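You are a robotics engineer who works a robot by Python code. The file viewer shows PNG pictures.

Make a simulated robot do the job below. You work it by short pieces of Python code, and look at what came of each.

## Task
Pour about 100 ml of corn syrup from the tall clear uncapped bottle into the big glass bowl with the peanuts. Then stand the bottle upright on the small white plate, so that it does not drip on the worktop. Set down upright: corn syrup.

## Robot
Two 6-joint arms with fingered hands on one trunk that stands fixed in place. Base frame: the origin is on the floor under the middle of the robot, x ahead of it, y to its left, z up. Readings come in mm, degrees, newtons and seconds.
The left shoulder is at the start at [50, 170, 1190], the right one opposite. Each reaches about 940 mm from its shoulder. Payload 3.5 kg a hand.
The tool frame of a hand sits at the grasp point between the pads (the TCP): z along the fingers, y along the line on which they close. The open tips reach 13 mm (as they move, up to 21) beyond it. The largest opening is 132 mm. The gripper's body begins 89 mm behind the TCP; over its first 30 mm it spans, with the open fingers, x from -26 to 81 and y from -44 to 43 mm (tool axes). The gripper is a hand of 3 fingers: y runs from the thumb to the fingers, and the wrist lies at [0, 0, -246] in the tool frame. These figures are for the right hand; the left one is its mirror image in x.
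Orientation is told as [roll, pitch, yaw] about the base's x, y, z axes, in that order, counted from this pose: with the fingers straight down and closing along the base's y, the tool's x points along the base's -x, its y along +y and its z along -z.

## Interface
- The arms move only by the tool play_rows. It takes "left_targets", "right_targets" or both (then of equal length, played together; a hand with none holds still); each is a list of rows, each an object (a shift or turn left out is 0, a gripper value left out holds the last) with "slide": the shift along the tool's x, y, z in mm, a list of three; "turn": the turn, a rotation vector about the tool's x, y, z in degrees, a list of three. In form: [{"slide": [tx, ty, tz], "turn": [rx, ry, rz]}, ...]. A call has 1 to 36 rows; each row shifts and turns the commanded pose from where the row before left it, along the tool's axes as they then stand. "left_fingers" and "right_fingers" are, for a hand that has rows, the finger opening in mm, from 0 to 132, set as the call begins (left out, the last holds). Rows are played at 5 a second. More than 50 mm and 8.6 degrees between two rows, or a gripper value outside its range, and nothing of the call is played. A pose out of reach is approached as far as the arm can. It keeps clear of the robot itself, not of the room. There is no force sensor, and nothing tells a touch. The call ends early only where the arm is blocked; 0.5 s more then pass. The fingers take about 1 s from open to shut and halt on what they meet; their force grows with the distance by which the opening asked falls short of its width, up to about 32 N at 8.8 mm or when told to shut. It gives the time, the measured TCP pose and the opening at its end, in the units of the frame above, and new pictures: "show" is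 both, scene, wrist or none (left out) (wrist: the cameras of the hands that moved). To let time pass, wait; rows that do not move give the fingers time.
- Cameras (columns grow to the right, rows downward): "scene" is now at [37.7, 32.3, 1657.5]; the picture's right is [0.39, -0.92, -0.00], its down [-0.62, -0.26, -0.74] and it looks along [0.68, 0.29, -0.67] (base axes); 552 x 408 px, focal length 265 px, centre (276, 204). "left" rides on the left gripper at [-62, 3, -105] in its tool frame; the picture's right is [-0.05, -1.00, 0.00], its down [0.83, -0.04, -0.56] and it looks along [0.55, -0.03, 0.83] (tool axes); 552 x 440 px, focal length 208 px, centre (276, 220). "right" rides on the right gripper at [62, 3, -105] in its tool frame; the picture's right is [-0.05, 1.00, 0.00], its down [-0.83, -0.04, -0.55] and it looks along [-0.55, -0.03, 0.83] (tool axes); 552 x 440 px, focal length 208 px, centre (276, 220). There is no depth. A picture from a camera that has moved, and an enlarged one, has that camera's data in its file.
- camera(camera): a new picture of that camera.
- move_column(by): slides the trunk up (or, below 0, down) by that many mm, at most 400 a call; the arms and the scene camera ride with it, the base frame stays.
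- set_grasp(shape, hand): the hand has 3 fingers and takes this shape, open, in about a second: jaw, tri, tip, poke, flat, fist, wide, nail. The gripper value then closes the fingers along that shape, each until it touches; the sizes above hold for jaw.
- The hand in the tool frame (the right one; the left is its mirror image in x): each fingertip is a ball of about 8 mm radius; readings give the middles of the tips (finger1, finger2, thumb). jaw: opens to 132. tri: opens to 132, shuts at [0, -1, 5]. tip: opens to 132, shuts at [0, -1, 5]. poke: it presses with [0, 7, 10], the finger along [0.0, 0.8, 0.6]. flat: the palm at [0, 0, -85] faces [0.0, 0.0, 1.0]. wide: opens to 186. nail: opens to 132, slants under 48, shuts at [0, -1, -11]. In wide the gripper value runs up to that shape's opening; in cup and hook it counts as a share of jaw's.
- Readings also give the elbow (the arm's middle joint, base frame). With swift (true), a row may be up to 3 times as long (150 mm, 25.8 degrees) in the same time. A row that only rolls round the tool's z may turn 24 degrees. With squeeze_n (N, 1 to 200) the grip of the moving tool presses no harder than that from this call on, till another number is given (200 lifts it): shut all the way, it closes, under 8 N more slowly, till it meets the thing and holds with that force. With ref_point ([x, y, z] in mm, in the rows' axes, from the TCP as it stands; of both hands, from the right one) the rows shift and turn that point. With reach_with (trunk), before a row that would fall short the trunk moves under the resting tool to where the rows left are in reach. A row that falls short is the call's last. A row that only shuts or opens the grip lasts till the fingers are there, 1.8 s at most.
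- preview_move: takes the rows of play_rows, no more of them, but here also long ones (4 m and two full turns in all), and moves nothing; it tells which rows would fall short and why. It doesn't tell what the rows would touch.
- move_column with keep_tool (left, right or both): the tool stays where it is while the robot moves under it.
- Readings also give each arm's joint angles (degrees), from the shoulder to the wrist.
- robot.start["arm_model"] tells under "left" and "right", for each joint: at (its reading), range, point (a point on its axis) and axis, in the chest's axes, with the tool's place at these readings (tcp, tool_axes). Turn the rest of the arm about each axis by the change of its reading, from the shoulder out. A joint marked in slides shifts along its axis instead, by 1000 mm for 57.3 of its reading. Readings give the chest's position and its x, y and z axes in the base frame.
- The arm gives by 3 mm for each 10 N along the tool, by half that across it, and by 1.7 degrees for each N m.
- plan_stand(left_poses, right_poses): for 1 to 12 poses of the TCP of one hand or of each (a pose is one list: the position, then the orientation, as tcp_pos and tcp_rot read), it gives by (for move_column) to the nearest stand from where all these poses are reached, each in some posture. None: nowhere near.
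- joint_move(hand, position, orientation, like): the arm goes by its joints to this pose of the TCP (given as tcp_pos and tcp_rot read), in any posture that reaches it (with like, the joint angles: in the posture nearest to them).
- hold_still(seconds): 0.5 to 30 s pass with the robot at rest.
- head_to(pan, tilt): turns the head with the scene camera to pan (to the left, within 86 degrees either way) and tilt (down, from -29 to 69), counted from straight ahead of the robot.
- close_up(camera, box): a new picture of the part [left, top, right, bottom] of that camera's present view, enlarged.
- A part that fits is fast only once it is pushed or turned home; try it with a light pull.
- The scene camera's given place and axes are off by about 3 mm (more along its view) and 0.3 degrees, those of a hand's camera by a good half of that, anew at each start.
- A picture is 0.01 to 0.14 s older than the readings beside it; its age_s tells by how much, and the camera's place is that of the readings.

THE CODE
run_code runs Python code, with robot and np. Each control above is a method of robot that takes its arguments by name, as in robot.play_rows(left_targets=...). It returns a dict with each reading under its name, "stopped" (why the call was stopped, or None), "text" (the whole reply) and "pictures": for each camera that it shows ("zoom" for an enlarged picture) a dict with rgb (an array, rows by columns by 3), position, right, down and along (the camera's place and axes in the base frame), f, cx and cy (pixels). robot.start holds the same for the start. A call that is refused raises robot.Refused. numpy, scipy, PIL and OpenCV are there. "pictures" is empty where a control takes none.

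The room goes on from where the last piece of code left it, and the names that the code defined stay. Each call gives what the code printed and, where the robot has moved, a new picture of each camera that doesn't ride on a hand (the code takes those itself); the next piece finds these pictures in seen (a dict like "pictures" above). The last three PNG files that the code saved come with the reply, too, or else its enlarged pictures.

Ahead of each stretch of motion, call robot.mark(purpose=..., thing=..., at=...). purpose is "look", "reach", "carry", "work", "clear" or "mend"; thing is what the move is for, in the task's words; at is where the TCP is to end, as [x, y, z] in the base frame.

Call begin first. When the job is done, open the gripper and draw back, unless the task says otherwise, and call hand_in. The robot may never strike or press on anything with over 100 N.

Request:
begin()

```text
The code runs in /workdir/runs/start0.
time_s: 0.0
left_tcp_pos: [683.1, 171.0, 1105.0]
left_tcp_rot: [0.0, 0.0, 0.1]
left_opening: 132.0
left_shape: jaw
left_fingertips: [[-12.0, 74.0, 4.7], [12.2, 74.0, 4.6], [-0.1, -74.5, 3.9]]
left_joint angles: [0.0, 104.4, 0.0, 13.3, 0.0, -104.4, 90.0]
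left_elbow: [587.0, 172.0, 1328.5]
right_tcp_pos: [682.7, -170.1, 1079.3]
right_tcp_rot: [-0.1, 0.0, 0.0]
right_opening: 131.7
right_shape: jaw
right_fingertips: [[12.4, 74.0, 5.3], [-12.1, 74.8, 5.3], [0.1, -74.9, 3.9]]
right_joint angles: [0.0, 102.2, 0.0, 13.0, 0.0, -102.2, -90.0]
right_elbow: [585.1, -172.4, 1304.3]
trunk travel left (down, up): [-675.0, 35.0]
chest position: [0.8, 0.3, 1189.4]
chest axes: [[1.0, 0.0, -0.0004], [0.0, 1.0, 0.0], [0.0004, 0.0, 1.0]]
head pan, tilt: [22.7, 42.1]
at 0 s; pictures: scene
```

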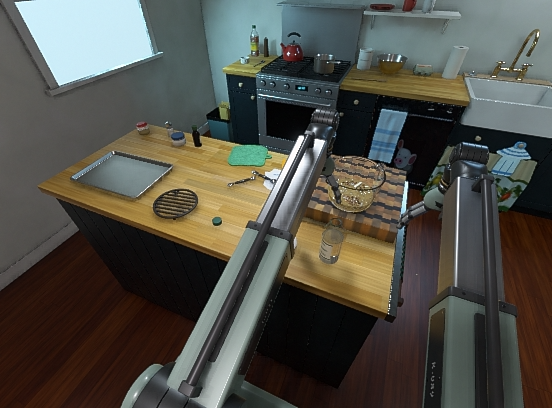

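```python
import json
from PIL import Image
print({k:(v if k not in ('pictures','text') else '') for k,v in robot.start.items()})
def save(p,name,scale=1):
    im=Image.fromarray(np.asarray(p['rgb']).astype(np.uint8))
    if scale!=1: im=im.resize((int(im.width*scale),int(im.height*scale)),Image.LANCZOS)
    im.save(name)
def info(p): return {k:(np.round(v,4).tolist() if k!='rgb' else np.shape(v)) for k,v in p.items()}
z=robot.close_up(camera='scene',box=[240,130,420,280])
print(z['text'])
save(z['pictures']['zoom'],'z0.png'); print(info(z['pictures']['zoom']))
L0=robot.camera(camera='left')['pictures']['left']; R0=robot.camera(camera='right')['pictures']['right']
save(L0,'l0.png',2); save(R0,'r0.png',2)
print(info(L0),info(R0))
S0=robot.start['pictures']['scene']; print(info(S0))
```

```text
{'stopped': None, 'text': '', 'time_s': 0.0, 'left_tcp_pos': [683.1, 171.0, 1105.0], 'left_tcp_rot': [0.0, 0.0, 0.1], 'left_opening': 132.0, 'left_shape': 'jaw', 'left_fingertips': [[-12.0, 74.0, 4.7], [12.2, 74.0, 4.6], [-0.1, -74.5, 3.9]], 'left_joint angles': [0.0, 104.4, 0.0, 13.3, 0.0, -104.4, 90.0], 'left_elbow': [587.0, 172.0, 1328.5], 'right_tcp_pos': [682.7, -170.1, 1079.3], 'right_tcp_rot': [-0.1, 0.0, 0.0], 'right_opening': 131.7, 'right_shape': 'jaw', 'right_fingertips': [[12.4, 74.0, 5.3], [-12.1, 74.8, 5.3], [0.1, -74.9, 3.9]], 'right_joint angles': [0.0, 102.2, 0.0, 13.0, 0.0, -102.2, -90.0], 'right_elbow': [585.1, -172.4, 1304.3], 'trunk travel left (down, up)': [-675.0, 35.0], 'chest position': [0.8, 0.3, 1189.4], 'chest axes': [[1.0, 0.0, -0.0004], [0.0, 1.0, 0.0], [0.0004, 0.0, 1.0]], 'head pan, tilt': [22.7, 42.1], 'pictures': '', 'arm_model': {'left': {'at': [0.0, 104.4, 0.0, 13.34, 0.0, -104.4, 90.0], 'range': [[-107.0, 107.0], [38.0, 138.0], [0.0, 0.0], [0.0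, 16.0], [-164.0, 164.0], [-115.0, 115.0], [-172.0, 172.0]], 'point': [[49.6, 170.0, -129.3], [49.5, 170.0, 0.7], [340.1, 170.0, 75.4], [585.0, 170.0, 138.4], [585.0, 170.0, 138.4], [681.8, 170.0, 163.3], [681.9, 170.0, 98.3]], 'axis': [[-0.0004, 0.0, 1.0], [0.0, -1.0, 0.0], [0.0, 0.0, 0.0], [0.9685, 0.0, 0.249], [-0.9685, 0.0, -0.249], [0.0, -1.0, -0.0001], [-0.0004, -0.0001, 1.0]], 'slides': [False, False, False, True, False, False, False], 'tcp': [681.9, 170.0, -83.0], 'tool_axes': [[-1.0, 0.0, -0.0004], [0.0, 1.0, 0.0001], [0.0004, 0.0001, -1.0]]}, 'right': {'at': [0.0, 102.2, 0.0, 12.98, 0.0, -102.2, -90.0], 'range': [[-107.0, 107.0], [38.0, 138.0], [0.0, 0.0], [0.0, 16.0], [-164.0, 164.0], [-115.0, 115.0], [-172.0, 172.0]], 'point': [[49.6, -170.0, -129.3], [49.5, -170.0, 0.7], [342.7, -170.0, 64.2], [583.7, -170.0, 116.4], [583.7, -170.0, 116.4], [681.5, -170.0, 137.6], [681.5, -170.0, 72.6]], 'axis': [[0.0004, 0.0, -1.0], [0.0, -1.0, 0.0], [0.0, 0.0, 0.0], [0.9773, 0.0, 0.2117], [0.9773, 0.0, 0.2117], [0.0, -1.0, 0.0], [0.0005, 0.0, -1.0]], 'slides': [False, False, False, True, False, False, False], 'tcp': [681.6, -170.0, -108.7], 'tool_axes': [[-1.0, 0.0001, -0.0005], [0.0001, 1.0, 0.0], [0.0005, 0.0, -1.0]]}}}
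2.72 times; it has an f, cx and cy of its own
{'position': [37.7, 32.3, 1657.5], 'right': [0.3867, -0.9222, -0.0001], 'down': [-0.6186, -0.2593, -0.7417], 'along': [0.684, 0.2869, -0.6707], 'f': 721.6, 'cx': 129.1, 'cy': 201.3, 'age_s': 0.114, 'rgb': (408, 552, 3)}
{'position': [744.9, 174.5, 1210.7], 'right': [0.0512, -0.9987, -0.0003], 'down': [-0.8301, -0.0427, 0.5559], 'along': [-0.5553, -0.0283, -0.8312], 'f': 207.5, 'cx': 276.0, 'cy': 220.0, 'age_s': 0.108, 'rgb': (440, 552, 3)} {'position': [622.0, -167.5, 1185.0], 'right': [0.0524, 0.9986, 0.0002], 'down': [0.8299, -0.0437, 0.5562], 'along': [0.5554, -0.0289, -0.831], 'f': 207.5, 'cx': 276.0, 'cy': 220.0, 'age_s': 0.131, 'rgb': (440, 552, 3)}
{'position': [37.7, 32.3, 1657.5], 'right': [0.3867, -0.9222, -0.0001], 'down': [-0.6186, -0.2593, -0.7417], 'along': [0.684, 0.2869, -0.6707], 'f': 265.3, 'cx': 276.0, 'cy': 204.0, 'age_s': 0.114, 'rgb': (408, 552, 3)}
at 0 s; pictures: z0.png, l0.png, r0.png
```

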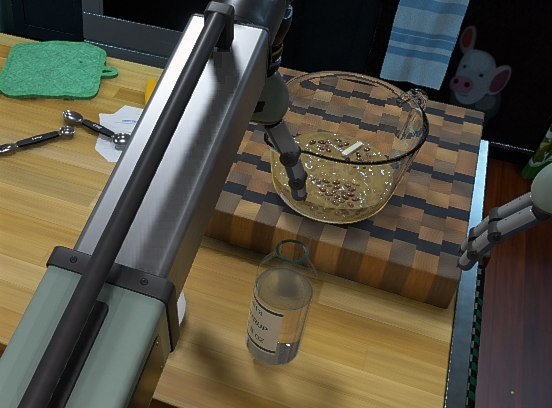

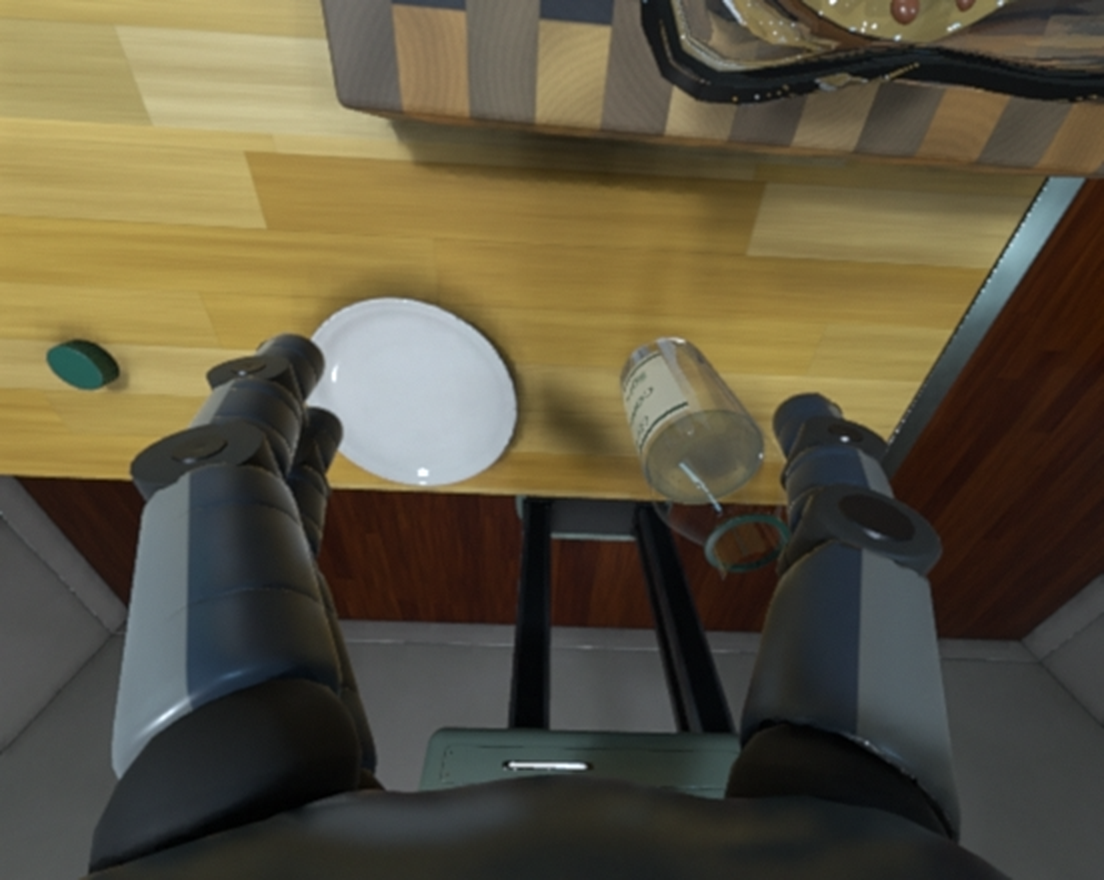

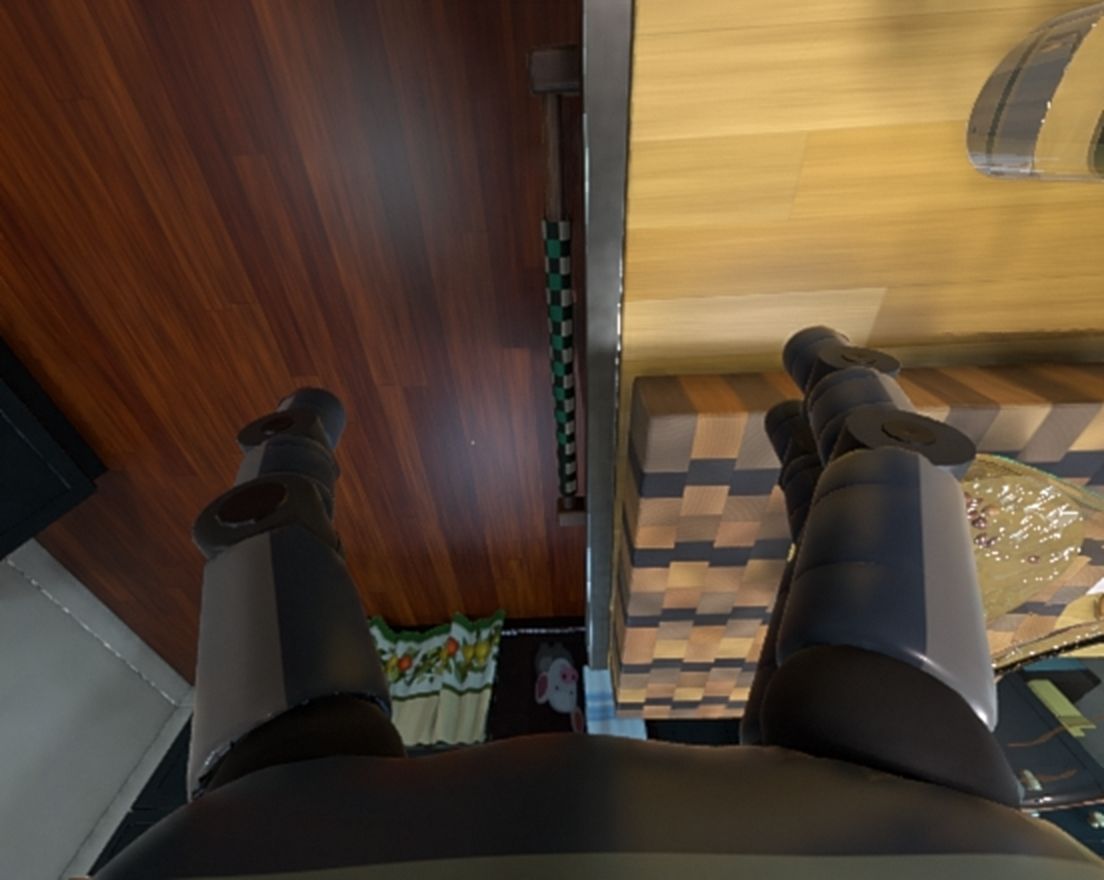

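```python
Zb=robot.close_up(camera='scene',box=[297,212,365,268])['pictures']['zoom']; save(Zb,'zb.png',2); print(info(Zb))
Zw=robot.close_up(camera='scene',box=[315,148,400,216])['pictures']['zoom']; save(Zw,'zw.png',2); print(info(Zw))
Zl=robot.close_up(camera='left',box=[280,160,440,300])['pictures']['zoom']; save(Zl,'zl.png',2); print(info(Zl))
```

```text
{'position': [37.7, 32.3, 1657.5], 'right': [0.3867, -0.9222, -0.0001], 'down': [-0.6186, -0.2593, -0.7417], 'along': [0.684, 0.2869, -0.6707], 'f': 1933.0, 'cx': -124.7, 'cy': -58.3, 'age_s': 0.114, 'rgb': (408, 552, 3)}
{'position': [37.7, 32.3, 1657.5], 'right': [0.3867, -0.9222, -0.0001], 'down': [-0.6186, -0.2593, -0.7417], 'along': [0.684, 0.2869, -0.6707], 'f': 1591.9, 'cx': -213.0, 'cy': 336.0, 'age_s': 0.114, 'rgb': (408, 552, 3)}
{'position': [744.9, 174.5, 1210.7], 'right': [0.0512, -0.9987, -0.0003], 'down': [-0.8301, -0.0427, 0.5559], 'along': [-0.5553, -0.0283, -0.8312], 'f': 652.2, 'cx': 12.0, 'cy': 188.6, 'age_s': 0.108, 'rgb': (440, 552, 3)}
at 0 s; pictures: zb.png, zw.png, zl.png
```

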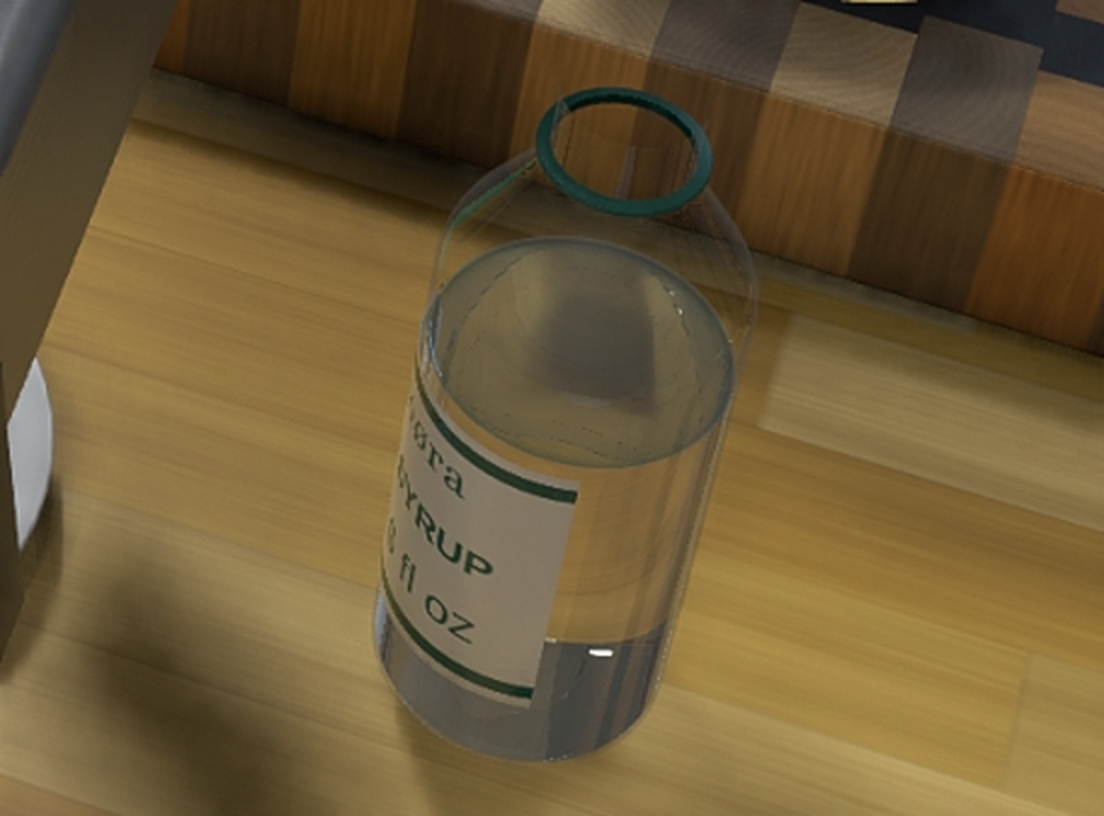

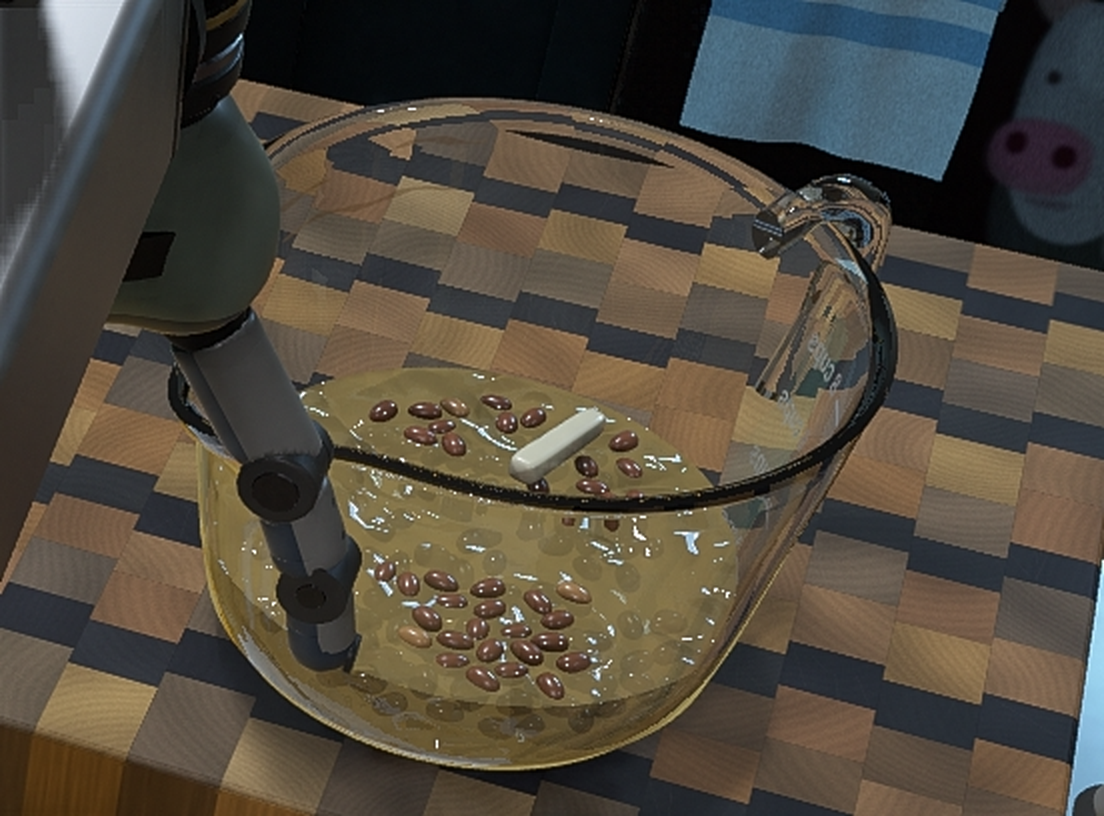

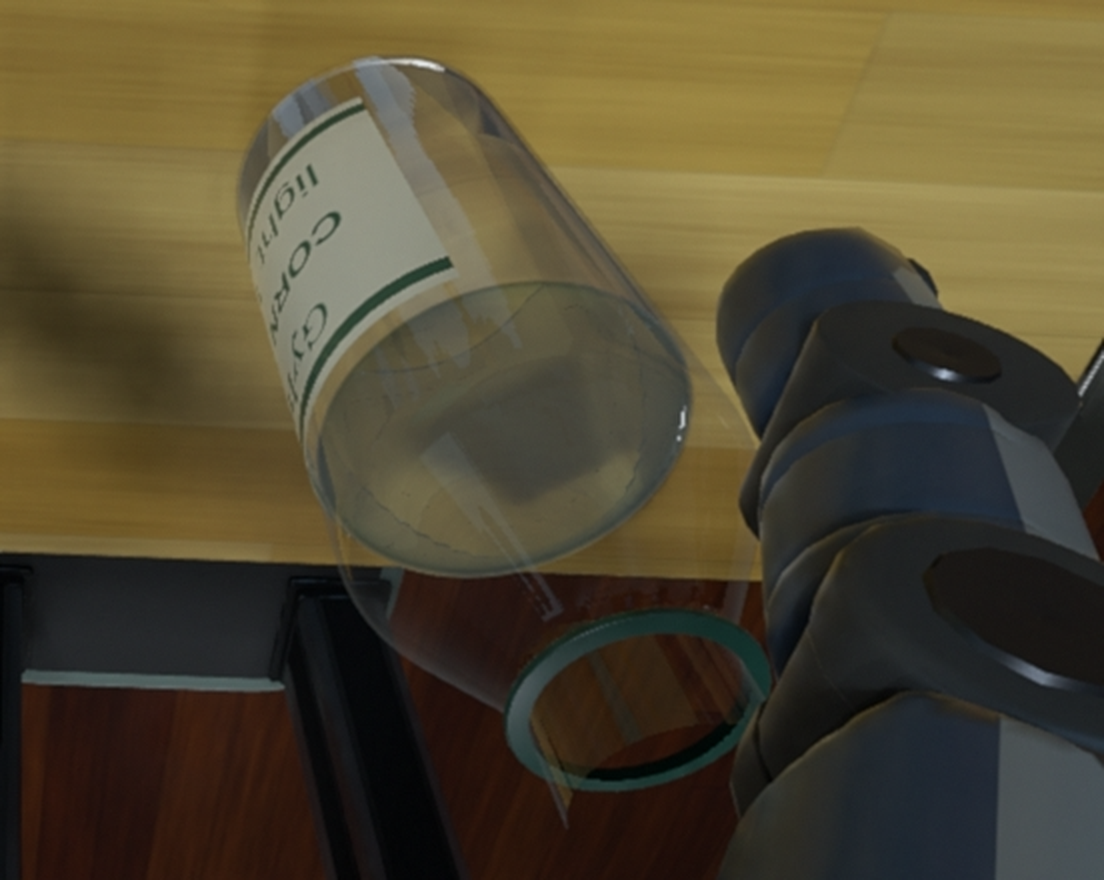

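```python
from scipy.optimize import least_squares
from scipy.spatial.transform import Rotation as Rot
import cv2
def cam(p): return np.array(p['position']),np.array(p['right']),np.array(p['down']),np.array(p['along']),p['f'],p['cx'],p['cy']
def ray(p,u,v,s=1):
    o,r,d,a,f,cx,cy=cam(p); u=(u+.5)/s-.5 if s!=1 else u; v=(v+.5)/s-.5 if s!=1 else v
    w=a+r*(u+.5-cx)/f+d*(v+.5-cy)/f
    return o,w/np.linalg.norm(w)
def proj(p,X,s=1):
    o,r,d,a,f,cx,cy=cam(p); X=np.atleast_2d(X)-o
    z=X@a
    return np.stack([(X@r/z*f+cx)*s-.5,(X@d/z*f+cy)*s-.5],1)
def onz(p,u,v,z,s=1):
    o,w=ray(p,u,v,s); return o+w*(z-o[2])/w[2]
def tri(obs):
    A=np.zeros((3,3));b=np.zeros(3)
    for p,u,v,s in obs:
        o,w=ray(p,u,v,s);M=np.eye(3)-np.outer(w,w);A+=M;b+=M@o
    X=np.linalg.solve(A,b)
    return X,[np.linalg.norm(np.cross(X-ray(p,u,v,s)[0],ray(p,u,v,s)[1])) for p,u,v,s in obs]
def fitcirc(obs,x0,zfix=None):
    def res(x):
        out=[]
        z=x[2] if zfix is None else zfix
        for p,pts,s in obs:
            for u,v in pts:
                X=onz(p,u,v,z,s); out.append(np.hypot(X[0]-x[0],X[1]-x[1])-x[3])
        return out
    r=least_squares(res,x0); return np.round(r.x,1),np.round(r.fun,1)
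print('mouth',fitcirc([(Zb,[(537,145),(712,165),(610,87),(640,216),(560,100),(690,115),(560,185),(695,198)],2),(Zl,[(505,725),(772,680),(665,609),(615,791),(560,638),(745,630),(540,772),(720,752)],2)],[550,80,1050,17]))
print('liq',fitcirc([(Zb,[(425,340),(735,370),(550,237),(615,467),(460,268),(680,285),(480,425),(700,437)],2),(Zl,[(318,455),(692,400),(540,283),(465,575),(390,333),(650,320),(360,543),(620,523)],2)],[550,80,1000,30]))
print('base',fitcirc([(Zb,[(376,640),(400,700),(460,745),(540,761),(610,745),(650,715)],2),(Zl,[(240,175),(270,110),(330,70),(400,57),(450,68)],2),(R0,[(968,140),(975,170),(1010,179),(985,90),(1020,45)],2)],[550,80,900,30]))
# cap, board corners
print('cap',tri([(S0,216.5,220,1),(L0,80,366,2)]))
```

```text
mouth (array([ 613. ,   81.7, 1086.7,   17.9]), array([-2. ,  1.5,  0.4,  0.5, -0.8,  1.9, -1.7,  1.3,  1.6, -2. , -0.4,
        0.9,  1.4, -1.8,  1. , -1.6]))
liq (array([ 612.4,   81.9, 1025.6,   32.2]), array([-1. ,  2.3,  0.7,  0.2, -0.7,  0.3, -1.5,  1.3,  1.3, -1.3, -0.6,
       -0.1,  0.8, -1.6,  1.1, -1.2]))
base (array([612.4,  80.1, 919.1,  32.2]), array([-0.2, -1.1, -2. , -2.3, -0.8,  1.4,  2.6,  2.1,  0.1, -1.2, -1.6,
        0.7,  0.2, -1.8,  1.4,  2.6]))
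cap (array([604.03041976, 513.20350506, 930.22798335]), [np.float64(1.6869278860728207), np.float64(1.6869278860726147)])
at 0 s; pictures: none, as the robot has not moved
```

```python
Zl2=robot.close_up(camera='left',box=[300,0,552,120])['pictures']['zoom']; save(Zl2,'zl2.png',2); print(info(Zl2))
Zr2=robot.close_up(camera='right',box=[440,200,552,380])['pictures']['zoom']; save(Zr2,'zr2.png',2); print(info(Zr2))
Zp=robot.close_up(camera='left',box=[140,135,280,255])['pictures']['zoom']; save(Zp,'zp.png',2); print(info(Zp))
```

```text
{'position': [744.9, 174.5, 1210.7], 'right': [0.0512, -0.9987, -0.0003], 'down': [-0.8301, -0.0427, 0.5559], 'along': [-0.5553, -0.0283, -0.8312], 'f': 454.6, 'cx': -52.6, 'cy': 481.9, 'age_s': 0.108, 'rgb': (440, 552, 3)}
{'position': [622.0, -167.5, 1185.0], 'right': [0.0524, 0.9986, 0.0002], 'down': [0.8299, -0.0437, 0.5562], 'along': [0.5554, -0.0289, -0.831], 'f': 507.3, 'cx': -122.7, 'cy': 48.9, 'age_s': 0.131, 'rgb': (440, 552, 3)}
{'position': [744.9, 174.5, 1210.7], 'right': [0.0512, -0.9987, -0.0003], 'down': [-0.8301, -0.0427, 0.5559], 'along': [-0.5553, -0.0283, -0.8312], 'f': 760.9, 'cx': 518.0, 'cy': 311.7, 'age_s': 0.108, 'rgb': (440, 552, 3)}
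at 0 s; pictures: zl2.png, zr2.png, zp.png
```

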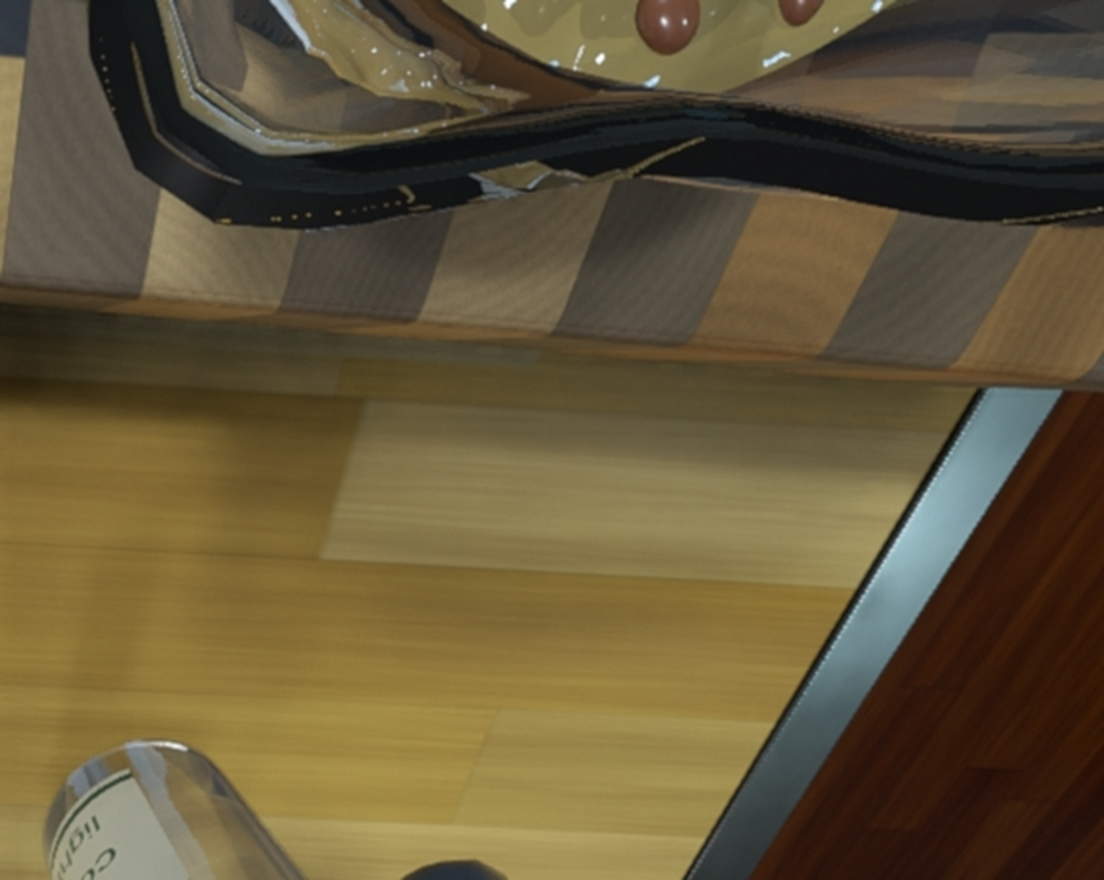

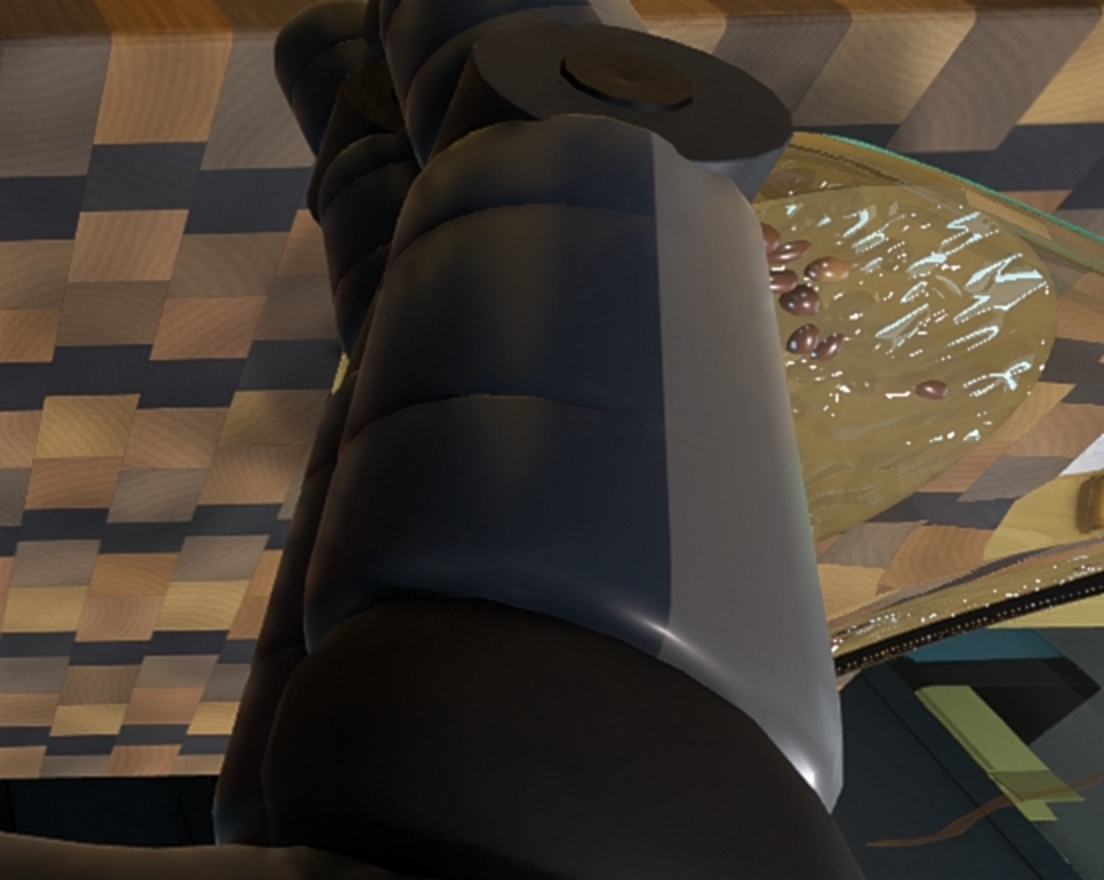

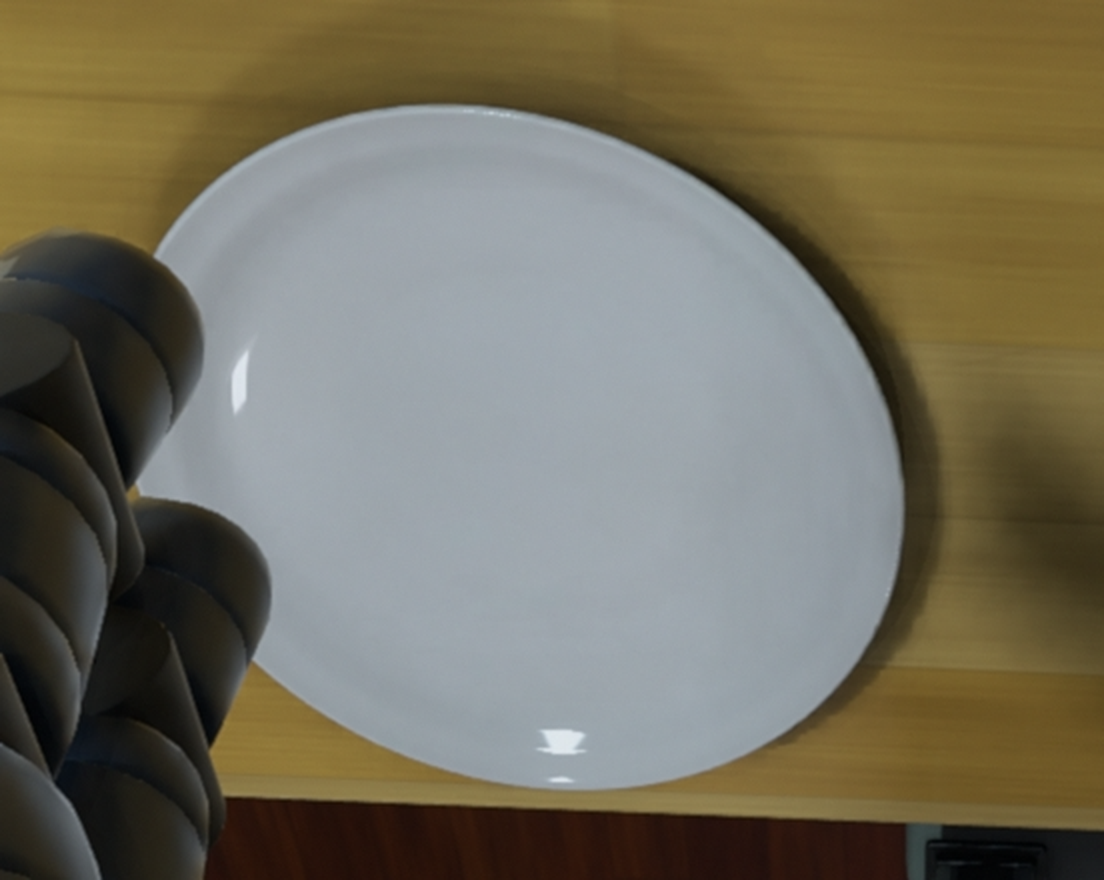

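```python
rim_s=[(270,143),(350,108),(450,98),(620,118),(720,153),(870,260),(897,350),(860,440),(750,497),(620,515),(480,492)]
for z in (1080,1100,1110,1120,1130,1140):
    print(z,fitcirc([(Zw,rim_s,2)],[850,60,z,100],zfix=z), 'L',[np.round(onz(Zl2,u,v,z,2)) .tolist() for u,v in [(1000,224),(1100,222),(750,190),(220,222),(135,165)]],'Sspout',np.round(onz(Zw,168,385,z,2)), 'R',[np.round(onz(Zr2,u,v,z,2)) .tolist() for u,v in [(838,672),(1100,590)]])
print(fitcirc([(Zw,rim_s,2),(Zl2,[(1000,224),(1100,222)],2),(Zr2,[(838,672),(1100,590)],2)],[850,60,1120,100]))
pl=[(160,250),(280,135),(440,103),(620,137),(780,240),(880,380),(904,520),(860,660),(740,755),(590,790),(420,760),(260,665)]
print('plate',fitcirc([(Zp,pl,2),(Zb,[(40,365),(53,430),(42,505),(22,548)],2)],[600,240,930,70]))
for z in (920,930,935,940): print(z,fitcirc([(Zp,pl,2)],[600,240,z,70],zfix=z))
print('board corner', tri([(Zr2 if False else R0,637,378,2),(z0:=z if False else S0,395,236,1)]))
print('table edge', onz(L0,100,479,918,2),onz(L0,700,502,918,2))
print('bowl bottom',fitcirc([(Zw,[(215,590),(290,700),(400,755),(510,768),(620,745),(700,685)],2),(Zr2,[(800,132),(900,155)],2)],[850,60,980,80]))
print('bowl liq',fitcirc([(Zw,[(310,385),(420,367),(560,385),(680,455),(738,570),(700,660),(590,705),(450,700)],2),(Zr2,[(800,194),(900,185),(1000,215),(1056,310),(1020,400),(900,490)],2),(Zl2,[(480,35),(560,70),(660,88),(760,72),(860,25)],2)],[850,60,1000,80]))
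```

```text
1080 (array([ 907.1,   71.6, 1077.3,  109.7]), array([-1.9,  1.4,  0.7,  0.3, -0.3,  0.4, -1.8,  0. ,  0.7,  1.9, -1.4])) L [[763.0, 51.0, 1080.0], [764.0, 40.0, 1080.0], [765.0, 81.0, 1080.0], [759.0, 139.0, 1080.0], [763.0, 149.0, 1080.0]] Sspout [ 814.  164. 1080.] R [[842.0, 39.0, 1080.0], [815.0, 71.0, 1080.0]]
1100 (array([ 877. ,   70.3, 1057.1,  105.9]), array([-1.8,  1.4,  0.7,  0.3, -0.3,  0.4, -1.8,  0. ,  0.7,  1.9, -1.4])) L [[761.0, 70.0, 1100.0], [761.0, 61.0, 1100.0], [762.0, 95.0, 1100.0], [757.0, 144.0, 1100.0], [761.0, 153.0, 1100.0]] Sspout [ 787.  160. 1100.] R [[800.0, -1.0, 1100.0], [778.0, 26.0, 1100.0]]
1110 (array([ 862. ,   69.6, 1088.4,  104. ]), array([-1.8,  1.3,  0.7,  0.3, -0.3,  0.4, -1.8,  0. ,  0.7,  1.8, -1.4])) L [[759.0, 80.0, 1110.0], [760.0, 71.0, 1110.0], [760.0, 103.0, 1110.0], [756.0, 147.0, 1110.0], [759.0, 155.0, 1110.0]] Sspout [ 774.  157. 1110.] R [[779.0, -20.0, 1110.0], [760.0, 3.0, 1110.0]]
1120 (array([ 846.9,   68.9, 1119.9,  102.1]), array([-1.8,  1.3,  0.7,  0.3, -0.3,  0.4, -1.7,  0. ,  0.7,  1.8, -1.3])) L [[758.0, 89.0, 1120.0], [758.0, 81.0, 1120.0], [759.0, 110.0, 1120.0], [755.0, 150.0, 1120.0], [758.0, 157.0, 1120.0]] Sspout [ 760.  155. 1120.] R [[758.0, -40.0, 1120.0], [741.0, -20.0, 1120.0]]
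1130 (array([ 831.9,   68.2, 1130. ,  100.2]), array([-1.7,  1.3,  0.6,  0.3, -0.3,  0.3, -1.7,  0. ,  0.7,  1.8, -1.3])) L [[756.0, 99.0, 1130.0], [757.0, 92.0, 1130.0], [757.0, 117.0, 1130.0], [754.0, 152.0, 1130.0], [756.0, 159.0, 1130.0]] Sspout [ 747.  153. 1130.] R [[737.0, -59.0, 1130.0], [723.0, -42.0, 1130.0]]
1140 (array([ 816.8,   67.5, 1139.3,   98.3]), array([-1.7,  1.3,  0.6,  0.3, -0.3,  0.3, -1.7,  0. ,  0.7,  1.7, -1.3])) L [[755.0, 108.0, 1140.0], [755.0, 102.0, 1140.0], [756.0, 124.0, 1140.0], [753.0, 155.0, 1140.0], [755.0, 161.0, 1140.0]] Sspout [ 733.  151. 1140.] R [[716.0, -79.0, 1140.0], [705.0, -65.0, 1140.0]]
(array([ 870.6,   71.1, 1102.7,  107. ]), array([-3.2,  0.8,  0.8,  1.2,  0.7,  0.9, -2.1, -1.5, -1.9, -1.5, -5.3,
        3.4,  3. ,  1.2,  3.5]))
plate (array([590.1, 270.2, 939.9,  77.8]), array([-0.7,  0.2, -0.2,  0. , -0.2, -0.2, -1. , -0.6, -1.1,  0.1,  0.5,
        0.5,  0.4,  0.5,  0.8,  1.1]))
920 (array([578.7, 277.7, 920. ,  83.3]), array([-1. ,  0.2, -0. ,  0.4,  0.3,  0.4, -0.4, -0.1, -0.8,  0.3,  0.4,
        0.3]))
930 (array([584.4, 274.2, 860.7,  80.4]), array([-1. ,  0.2, -0. ,  0.4,  0.3,  0.4, -0.4, -0.1, -0.7,  0.3,  0.4,
        0.3]))
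935 (array([587.2, 272.4, 866.2,  79. ]), array([-0.9,  0.2, -0. ,  0.3,  0.3,  0.4, -0.4, -0.1, -0.7,  0.3,  0.4,
        0.3]))
940 (array([590.1, 270.6, 940. ,  77.6]), array([-0.9,  0.2, -0. ,  0.3,  0.3,  0.4, -0.4, -0.1, -0.7,  0.3,  0.4,
        0.3]))
board corner (array([ 731.65912956, -117.55918627,  973.25407884]), [np.float64(9.206877715447687), np.float64(9.20687771544767)])
table edge [485.29023252 571.12124    918.        ] [485.71203897  20.98384606 918.        ]
bowl bottom (array([849.2,  69. , 996.8,  76. ]), array([ 0.1, -0.6,  0.2, -1. , -1.8,  1. ,  3.5, -1.4]))
bowl liq (array([ 874.3,   72.7, 1004.8,   88. ]), array([-0.4,  1.9,  5.3,  1.5, -3.6, -3.6, -5. , -7.1,  5.2,  7. ,  5. ,
        1.6, -0.2, -8.4, -6. , -3. ,  1.1,  3.8,  4.7]))
at 0 s; pictures: none, as the robot has not moved
```

```python
def onx(p,u,v,x,s=1):
    o,w=ray(p,u,v,s); return o+w*(x-o[0])/w[0]
for nm,(u,v) in dict(palm=(215,330),j1=(278,487),j2=(315,595),tip=(325,640),bulb=(280,215),bulb2=(235,110)).items():
    X=onx(Zw,u,v,683-(10 if nm[0]=='j' else 0),2); print(nm,np.round([X[1]-171,1105-X[2]],1))
Zb2=robot.close_up(camera='scene',box=[315,215,355,245])['pictures']['zoom']
im=np.asarray(Zb2['rgb']).astype(float); im=np.clip((im/255)**0.7*330-30,0,255).astype(np.uint8)
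Image.fromarray(im).resize((1104,816),Image.LANCZOS).save('zb2.png')
Zl3=robot.close_up(camera='left',box=[315,235,405,300])['pictures']['zoom']
im=np.asarray(Zl3['rgb']).astype(float); im=np.clip((im/255)**0.6*400-50,0,255).astype(np.uint8)
Image.fromarray(im).resize((1104,880),Image.LANCZOS).save('zl3.png')
Zr3=robot.close_up(camera='right',box=[452,0,552,100])['pictures']['zoom']; save(Zr3,'zr3.png',2)
print(info(Zb2),info(Zl3))
```

```text
palm [-38.3 -91.9]
j1 [-61.5 -57.3]
j2 [-75.6 -26.7]
tip [-79.4  -4.7]
bulb [ -48.9 -128.3]
bulb2 [ -34.5 -153.6]
{'position': [37.7, 32.3, 1657.5], 'right': [0.3867, -0.9222, -0.0001], 'down': [-0.6186, -0.2593, -0.7417], 'along': [0.684, 0.2869, -0.6707], 'f': 3608.2, 'cx': -526.4, 'cy': -149.6, 'age_s': 0.114, 'rgb': (408, 552, 3)} {'position': [744.9, 174.5, 1210.7], 'right': [0.0512, -0.9987, -0.0003], 'down': [-0.8301, -0.0427, 0.5559], 'along': [-0.5553, -0.0283, -0.8312], 'f': 1272.8, 'cx': -239.2, 'cy': -71.3, 'age_s': 0.108, 'rgb': (440, 552, 3)}
at 0 s; pictures: zb2.png, zl3.png, zr3.png
```

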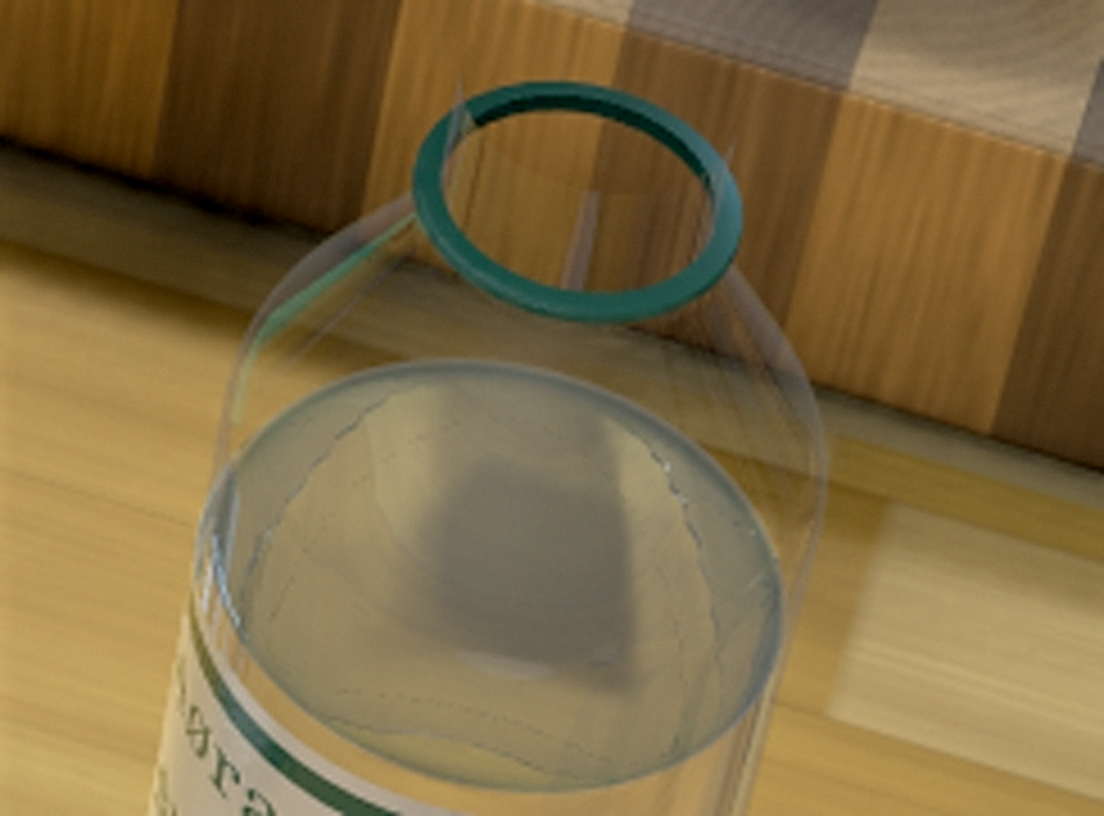

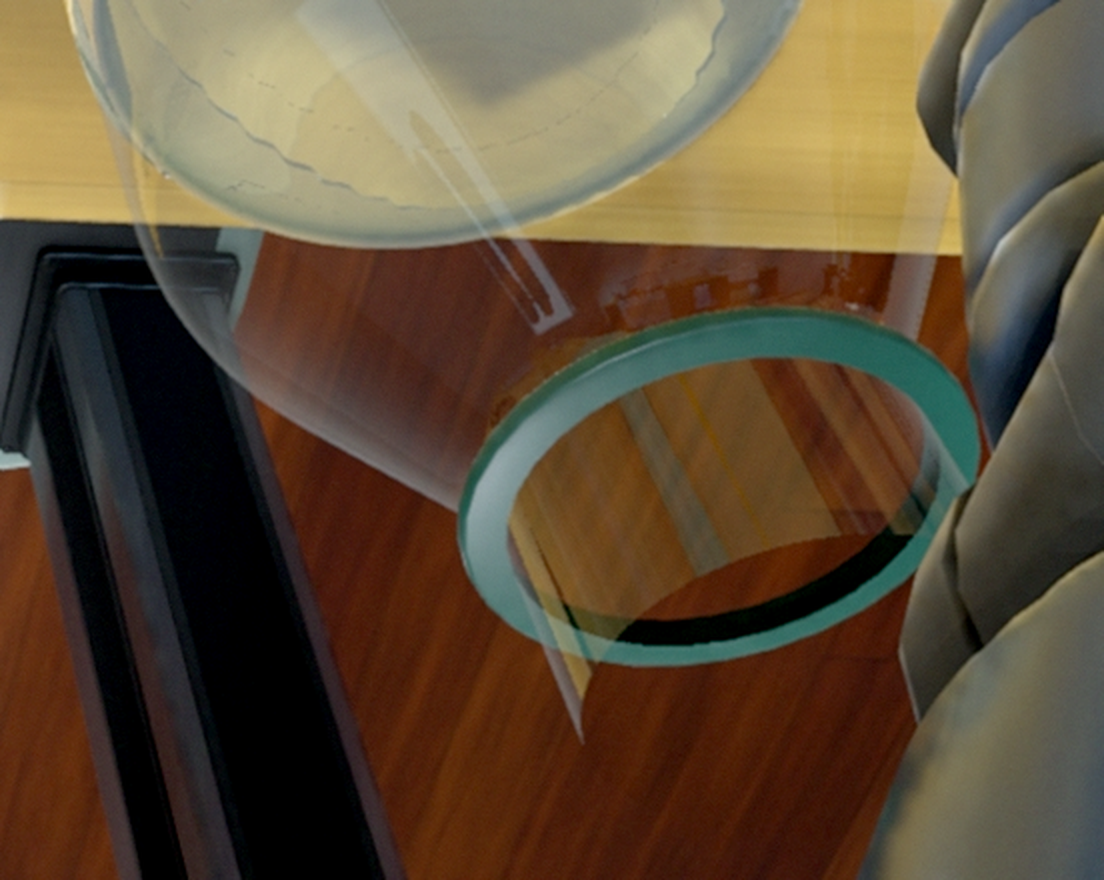

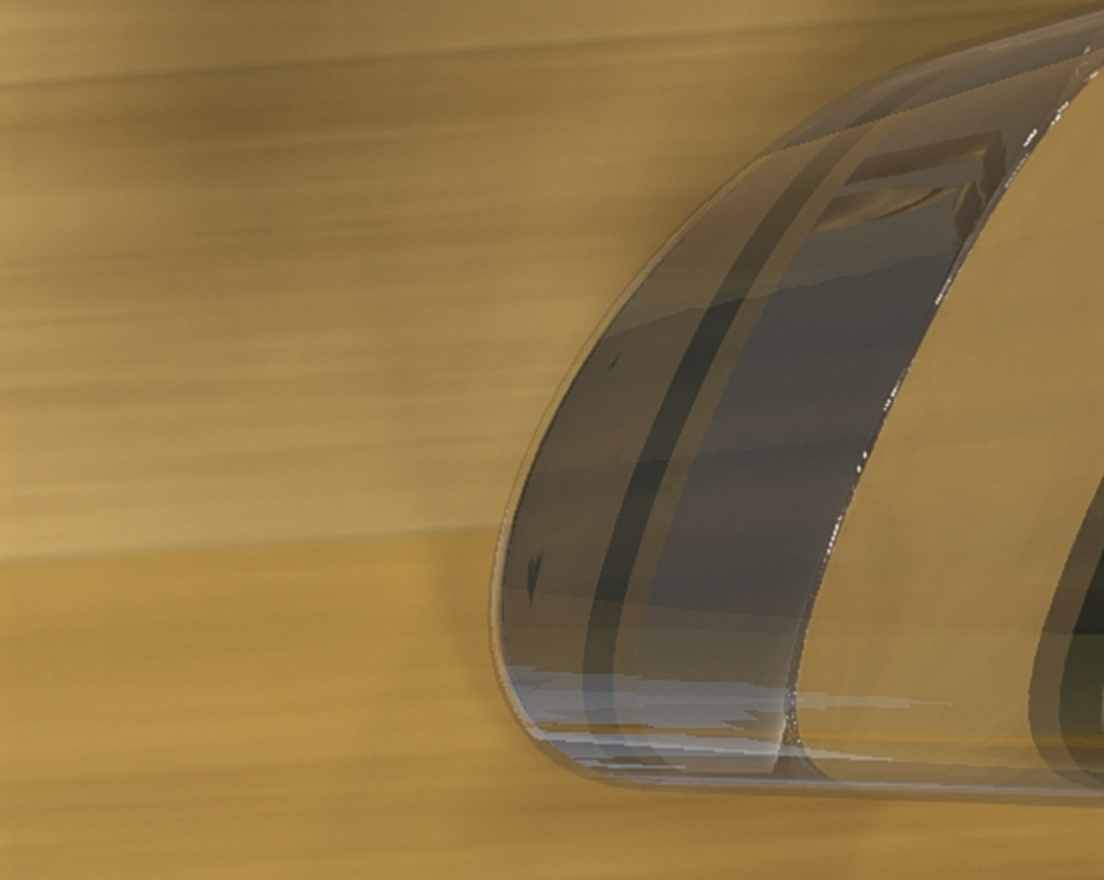

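```python
# per-camera centre from the green ring at a common height
ringS=[(413,180),(742,215),(560,80),(595,322),(460,105),(680,122),(470,280),(700,293)]
ringL=[(458,520),(978,450),(780,307),(660,666),(560,375),(920,340),(520,632),(860,615)]
for z in (1084,1086,1088):
    print(z,fitcirc([(Zb2,ringS,2)],[612,81,z,18],zfix=z)[0],fitcirc([(Zl3,ringL,2)],[612,81,z,18],zfix=z)[0])
cS=fitcirc([(Zb2,ringS,2)],[612,81,1086,18],zfix=1086)[0][:2]; cL=fitcirc([(Zl3,ringL,2)],[612,81,1086,18],zfix=1086)[0][:2]
def closest(p,u,v,c,s=2):
    o,w=ray(p,u,v,s); t=-((o[:2]-c)@w[:2])/(w[:2]@w[:2]); X=o+t*w
    return np.round([np.hypot(*(X[:2]-c)),X[2]],1)
for q in [(460,82),(733,145),(410,195),(330,238),(270,300),(240,360),(220,450),(160,750),(740,270),(790,350),(822,420),(828,480),(800,610),(760,770)]: print('S',q,closest(Zb2,*q,cS))
for q in [(583,742),(455,510),(330,440),(230,370),(170,305),(135,220),(100,100)]: print('L',q,closest(Zl3,*q,cL))
liqS=[(203,545),(782,605),(460,359),(570,792),(280,410),(680,430),(300,705),(720,735)]
for z in (1024,1026): print(fitcirc([(Zb2,liqS,2)],[612,81,z,18],zfix=z))
```

```text
1084 [ 616.4   80.5 2331.6   18.1] [ 609.3   81.4 1084.1   18.5]
1086 [ 614.4   80.4 1083.9   18. ] [ 611.4   82.9 1086.1   18.2]
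1088 [ 612.4   80.2 2339.1   18. ] [ 613.6   84.3 2339.2   17.9]
S (460, 82) [  14.6 1100. ]
S (733, 145) [  14.9 1099.5]
S (410, 195) [  17.6 1081.5]
S (330, 238) [  25.2 1072.8]
S (270, 300) [  30.5 1061.5]
S (240, 360) [  32.6 1051. ]
S (220, 450) [  33.1 1035.7]
S (160, 750) [ 33.9 981.8]
S (740, 270) [  18.7 1081.4]
S (790, 350) [  25.9 1071.5]
S (822, 420) [  31.  1062.4]
S (828, 480) [  33.3 1053.5]
S (800, 610) [  33.9 1031.7]
S (760, 770) [  34.1 1003.6]
L (583, 742) [  14.8 1101.5]
L (455, 510) [  17.  1080.6]
L (330, 440) [  23.8 1071.7]
L (230, 370) [  29.4 1063. ]
L (170, 305) [  32.5 1055. ]
L (135, 220) [  33.3 1044.4]
L (100, 100) [  33.2 1028. ]
(array([ 615. ,   80.6, 1021.7,   32.9]), array([ 0.5, -0.2, -0.1,  0.3, -0.3,  0.3, -0.4, -0. ]))
(array([ 613.2,   80.4, 1025.4,   32.8]), array([ 0.5, -0.2, -0.1,  0.3, -0.3,  0.3, -0.4, -0. ]))
at 0 s; pictures: none, as the robot has not moved
```

```python
ZT=918.
prof_h=np.array([1,3,130,137,144,154,163,167,183.]); prof_ro=np.array([32,33.4,33.4,32.7,30.3,24.8,17.6,14.9,14.8]); prof_r=prof_ro-0.8
hs=np.arange(1.25,183,0.5); rs=np.interp(hs,prof_h,prof_r)
def vol(theta,c):
    # liquid: h*cos - u*sin <= c ; u radial toward the low side
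    t=np.radians(theta)
    if theta<0.05: return np.sum(np.pi*rs**2*np.clip((c-hs)/0.5+.5,0,1))*0.5/1000
    u0=np.clip((hs*np.cos(t)-c)/np.sin(t)/rs,-1,1)
    return np.sum(rs**2*(np.arccos(u0)-u0*np.sqrt(1-u0**2)))*0.5/1000
def clip_(theta): t=np.radians(theta); return 183*np.cos(t)-14*np.sin(t)
V0=vol(0,1025.3-ZT); print('V0',V0,'full',vol(0,183))
for th in range(56,92,2): print(th,[round(V0-vol(th,clip_(th)+h)) for h in (0,2,4,6,8,10)])
AM=robot.start['arm_model']['left']
def fk(q,AM=AM):
    T=np.eye(4)
    for i in range(7):
        d=q[i]-AM['at'][i]; a=np.array(AM['axis'][i]); p=np.array(AM['point'][i]); M=np.eye(4)
        if np.linalg.norm(a)<.5: continue
        a=a/np.linalg.norm(a)
        if AM['slides'][i]: M[:3,3]=a*d*1000/57.3
        else:
            R=Rot.from_rotvec(a*np.radians(d)).as_matrix(); M[:3,:3]=R; M[:3,3]=p-R@p
        T=T@M
    R0_=np.array(AM['tool_axes']).T
    return T[:3,:3]@np.array(AM['tcp'])+T[:3,3], T[:3,:3]@R0_
chest=np.array(robot.start['chest position'])
def ik(P,R,q0):
    idx=[0,1,3,4,5,6]
    def res(x):
        q=np.zeros(7);q[idx]=x; p,r=fk(q)
        return np.r_[p+chest-P,Rot.from_matrix(R.T@r).as_rotvec()*200]
    r=least_squares(res,np.array(q0)[idx]); q=np.zeros(7);q[idx]=r.x; return q,np.linalg.norm(r.fun)
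RB=np.diag([-1.,1,-1])
def rpy2R(rpy): return Rot.from_euler('xyz',rpy,degrees=True).as_matrix()@RB
def R2rpy(R): return Rot.from_matrix(R@RB.T).as_euler('xyz',degrees=True)
def side(yaw,down): return rpy2R([0,-(90-down),yaw])
print(np.round(side(-55,10),2))
```

```text
V0 354.62735890277287 full 521.4043730654852
56 [-135, -141, -147, -152, -156, -160]
58 [-130, -136, -143, -148, -153, -157]
60 [-124, -131, -138, -144, -150, -154]
62 [-117, -125, -132, -139, -145, -151]
64 [-109, -117, -126, -133, -140, -146]
66 [-99, -109, -118, -126, -134, -141]
68 [-88, -99, -109, -118, -127, -135]
70 [-74, -86, -98, -108, -118, -127]
72 [-57, -71, -84, -96, -107, -118]
74 [-37, -52, -67, -81, -94, -106]
76 [-10, -28, -45, -61, -76, -90]
78 [23, 3, -16, -35, -53, -70]
80 [58, 37, 17, -3, -23, -42]
82 [94, 74, 53, 32, 11, -9]
84 [131, 110, 89, 68, 47, 26]
86 [168, 147, 127, 105, 84, 63]
88 [204, 184, 163, 142, 121, 100]
90 [238, 219, 199, 179, 158, 137]
[[-0.1   0.82  0.56]
 [ 0.14  0.57 -0.81]
 [-0.98  0.   -0.17]]
at 0 s; pictures: none, as the robot has not moved
```

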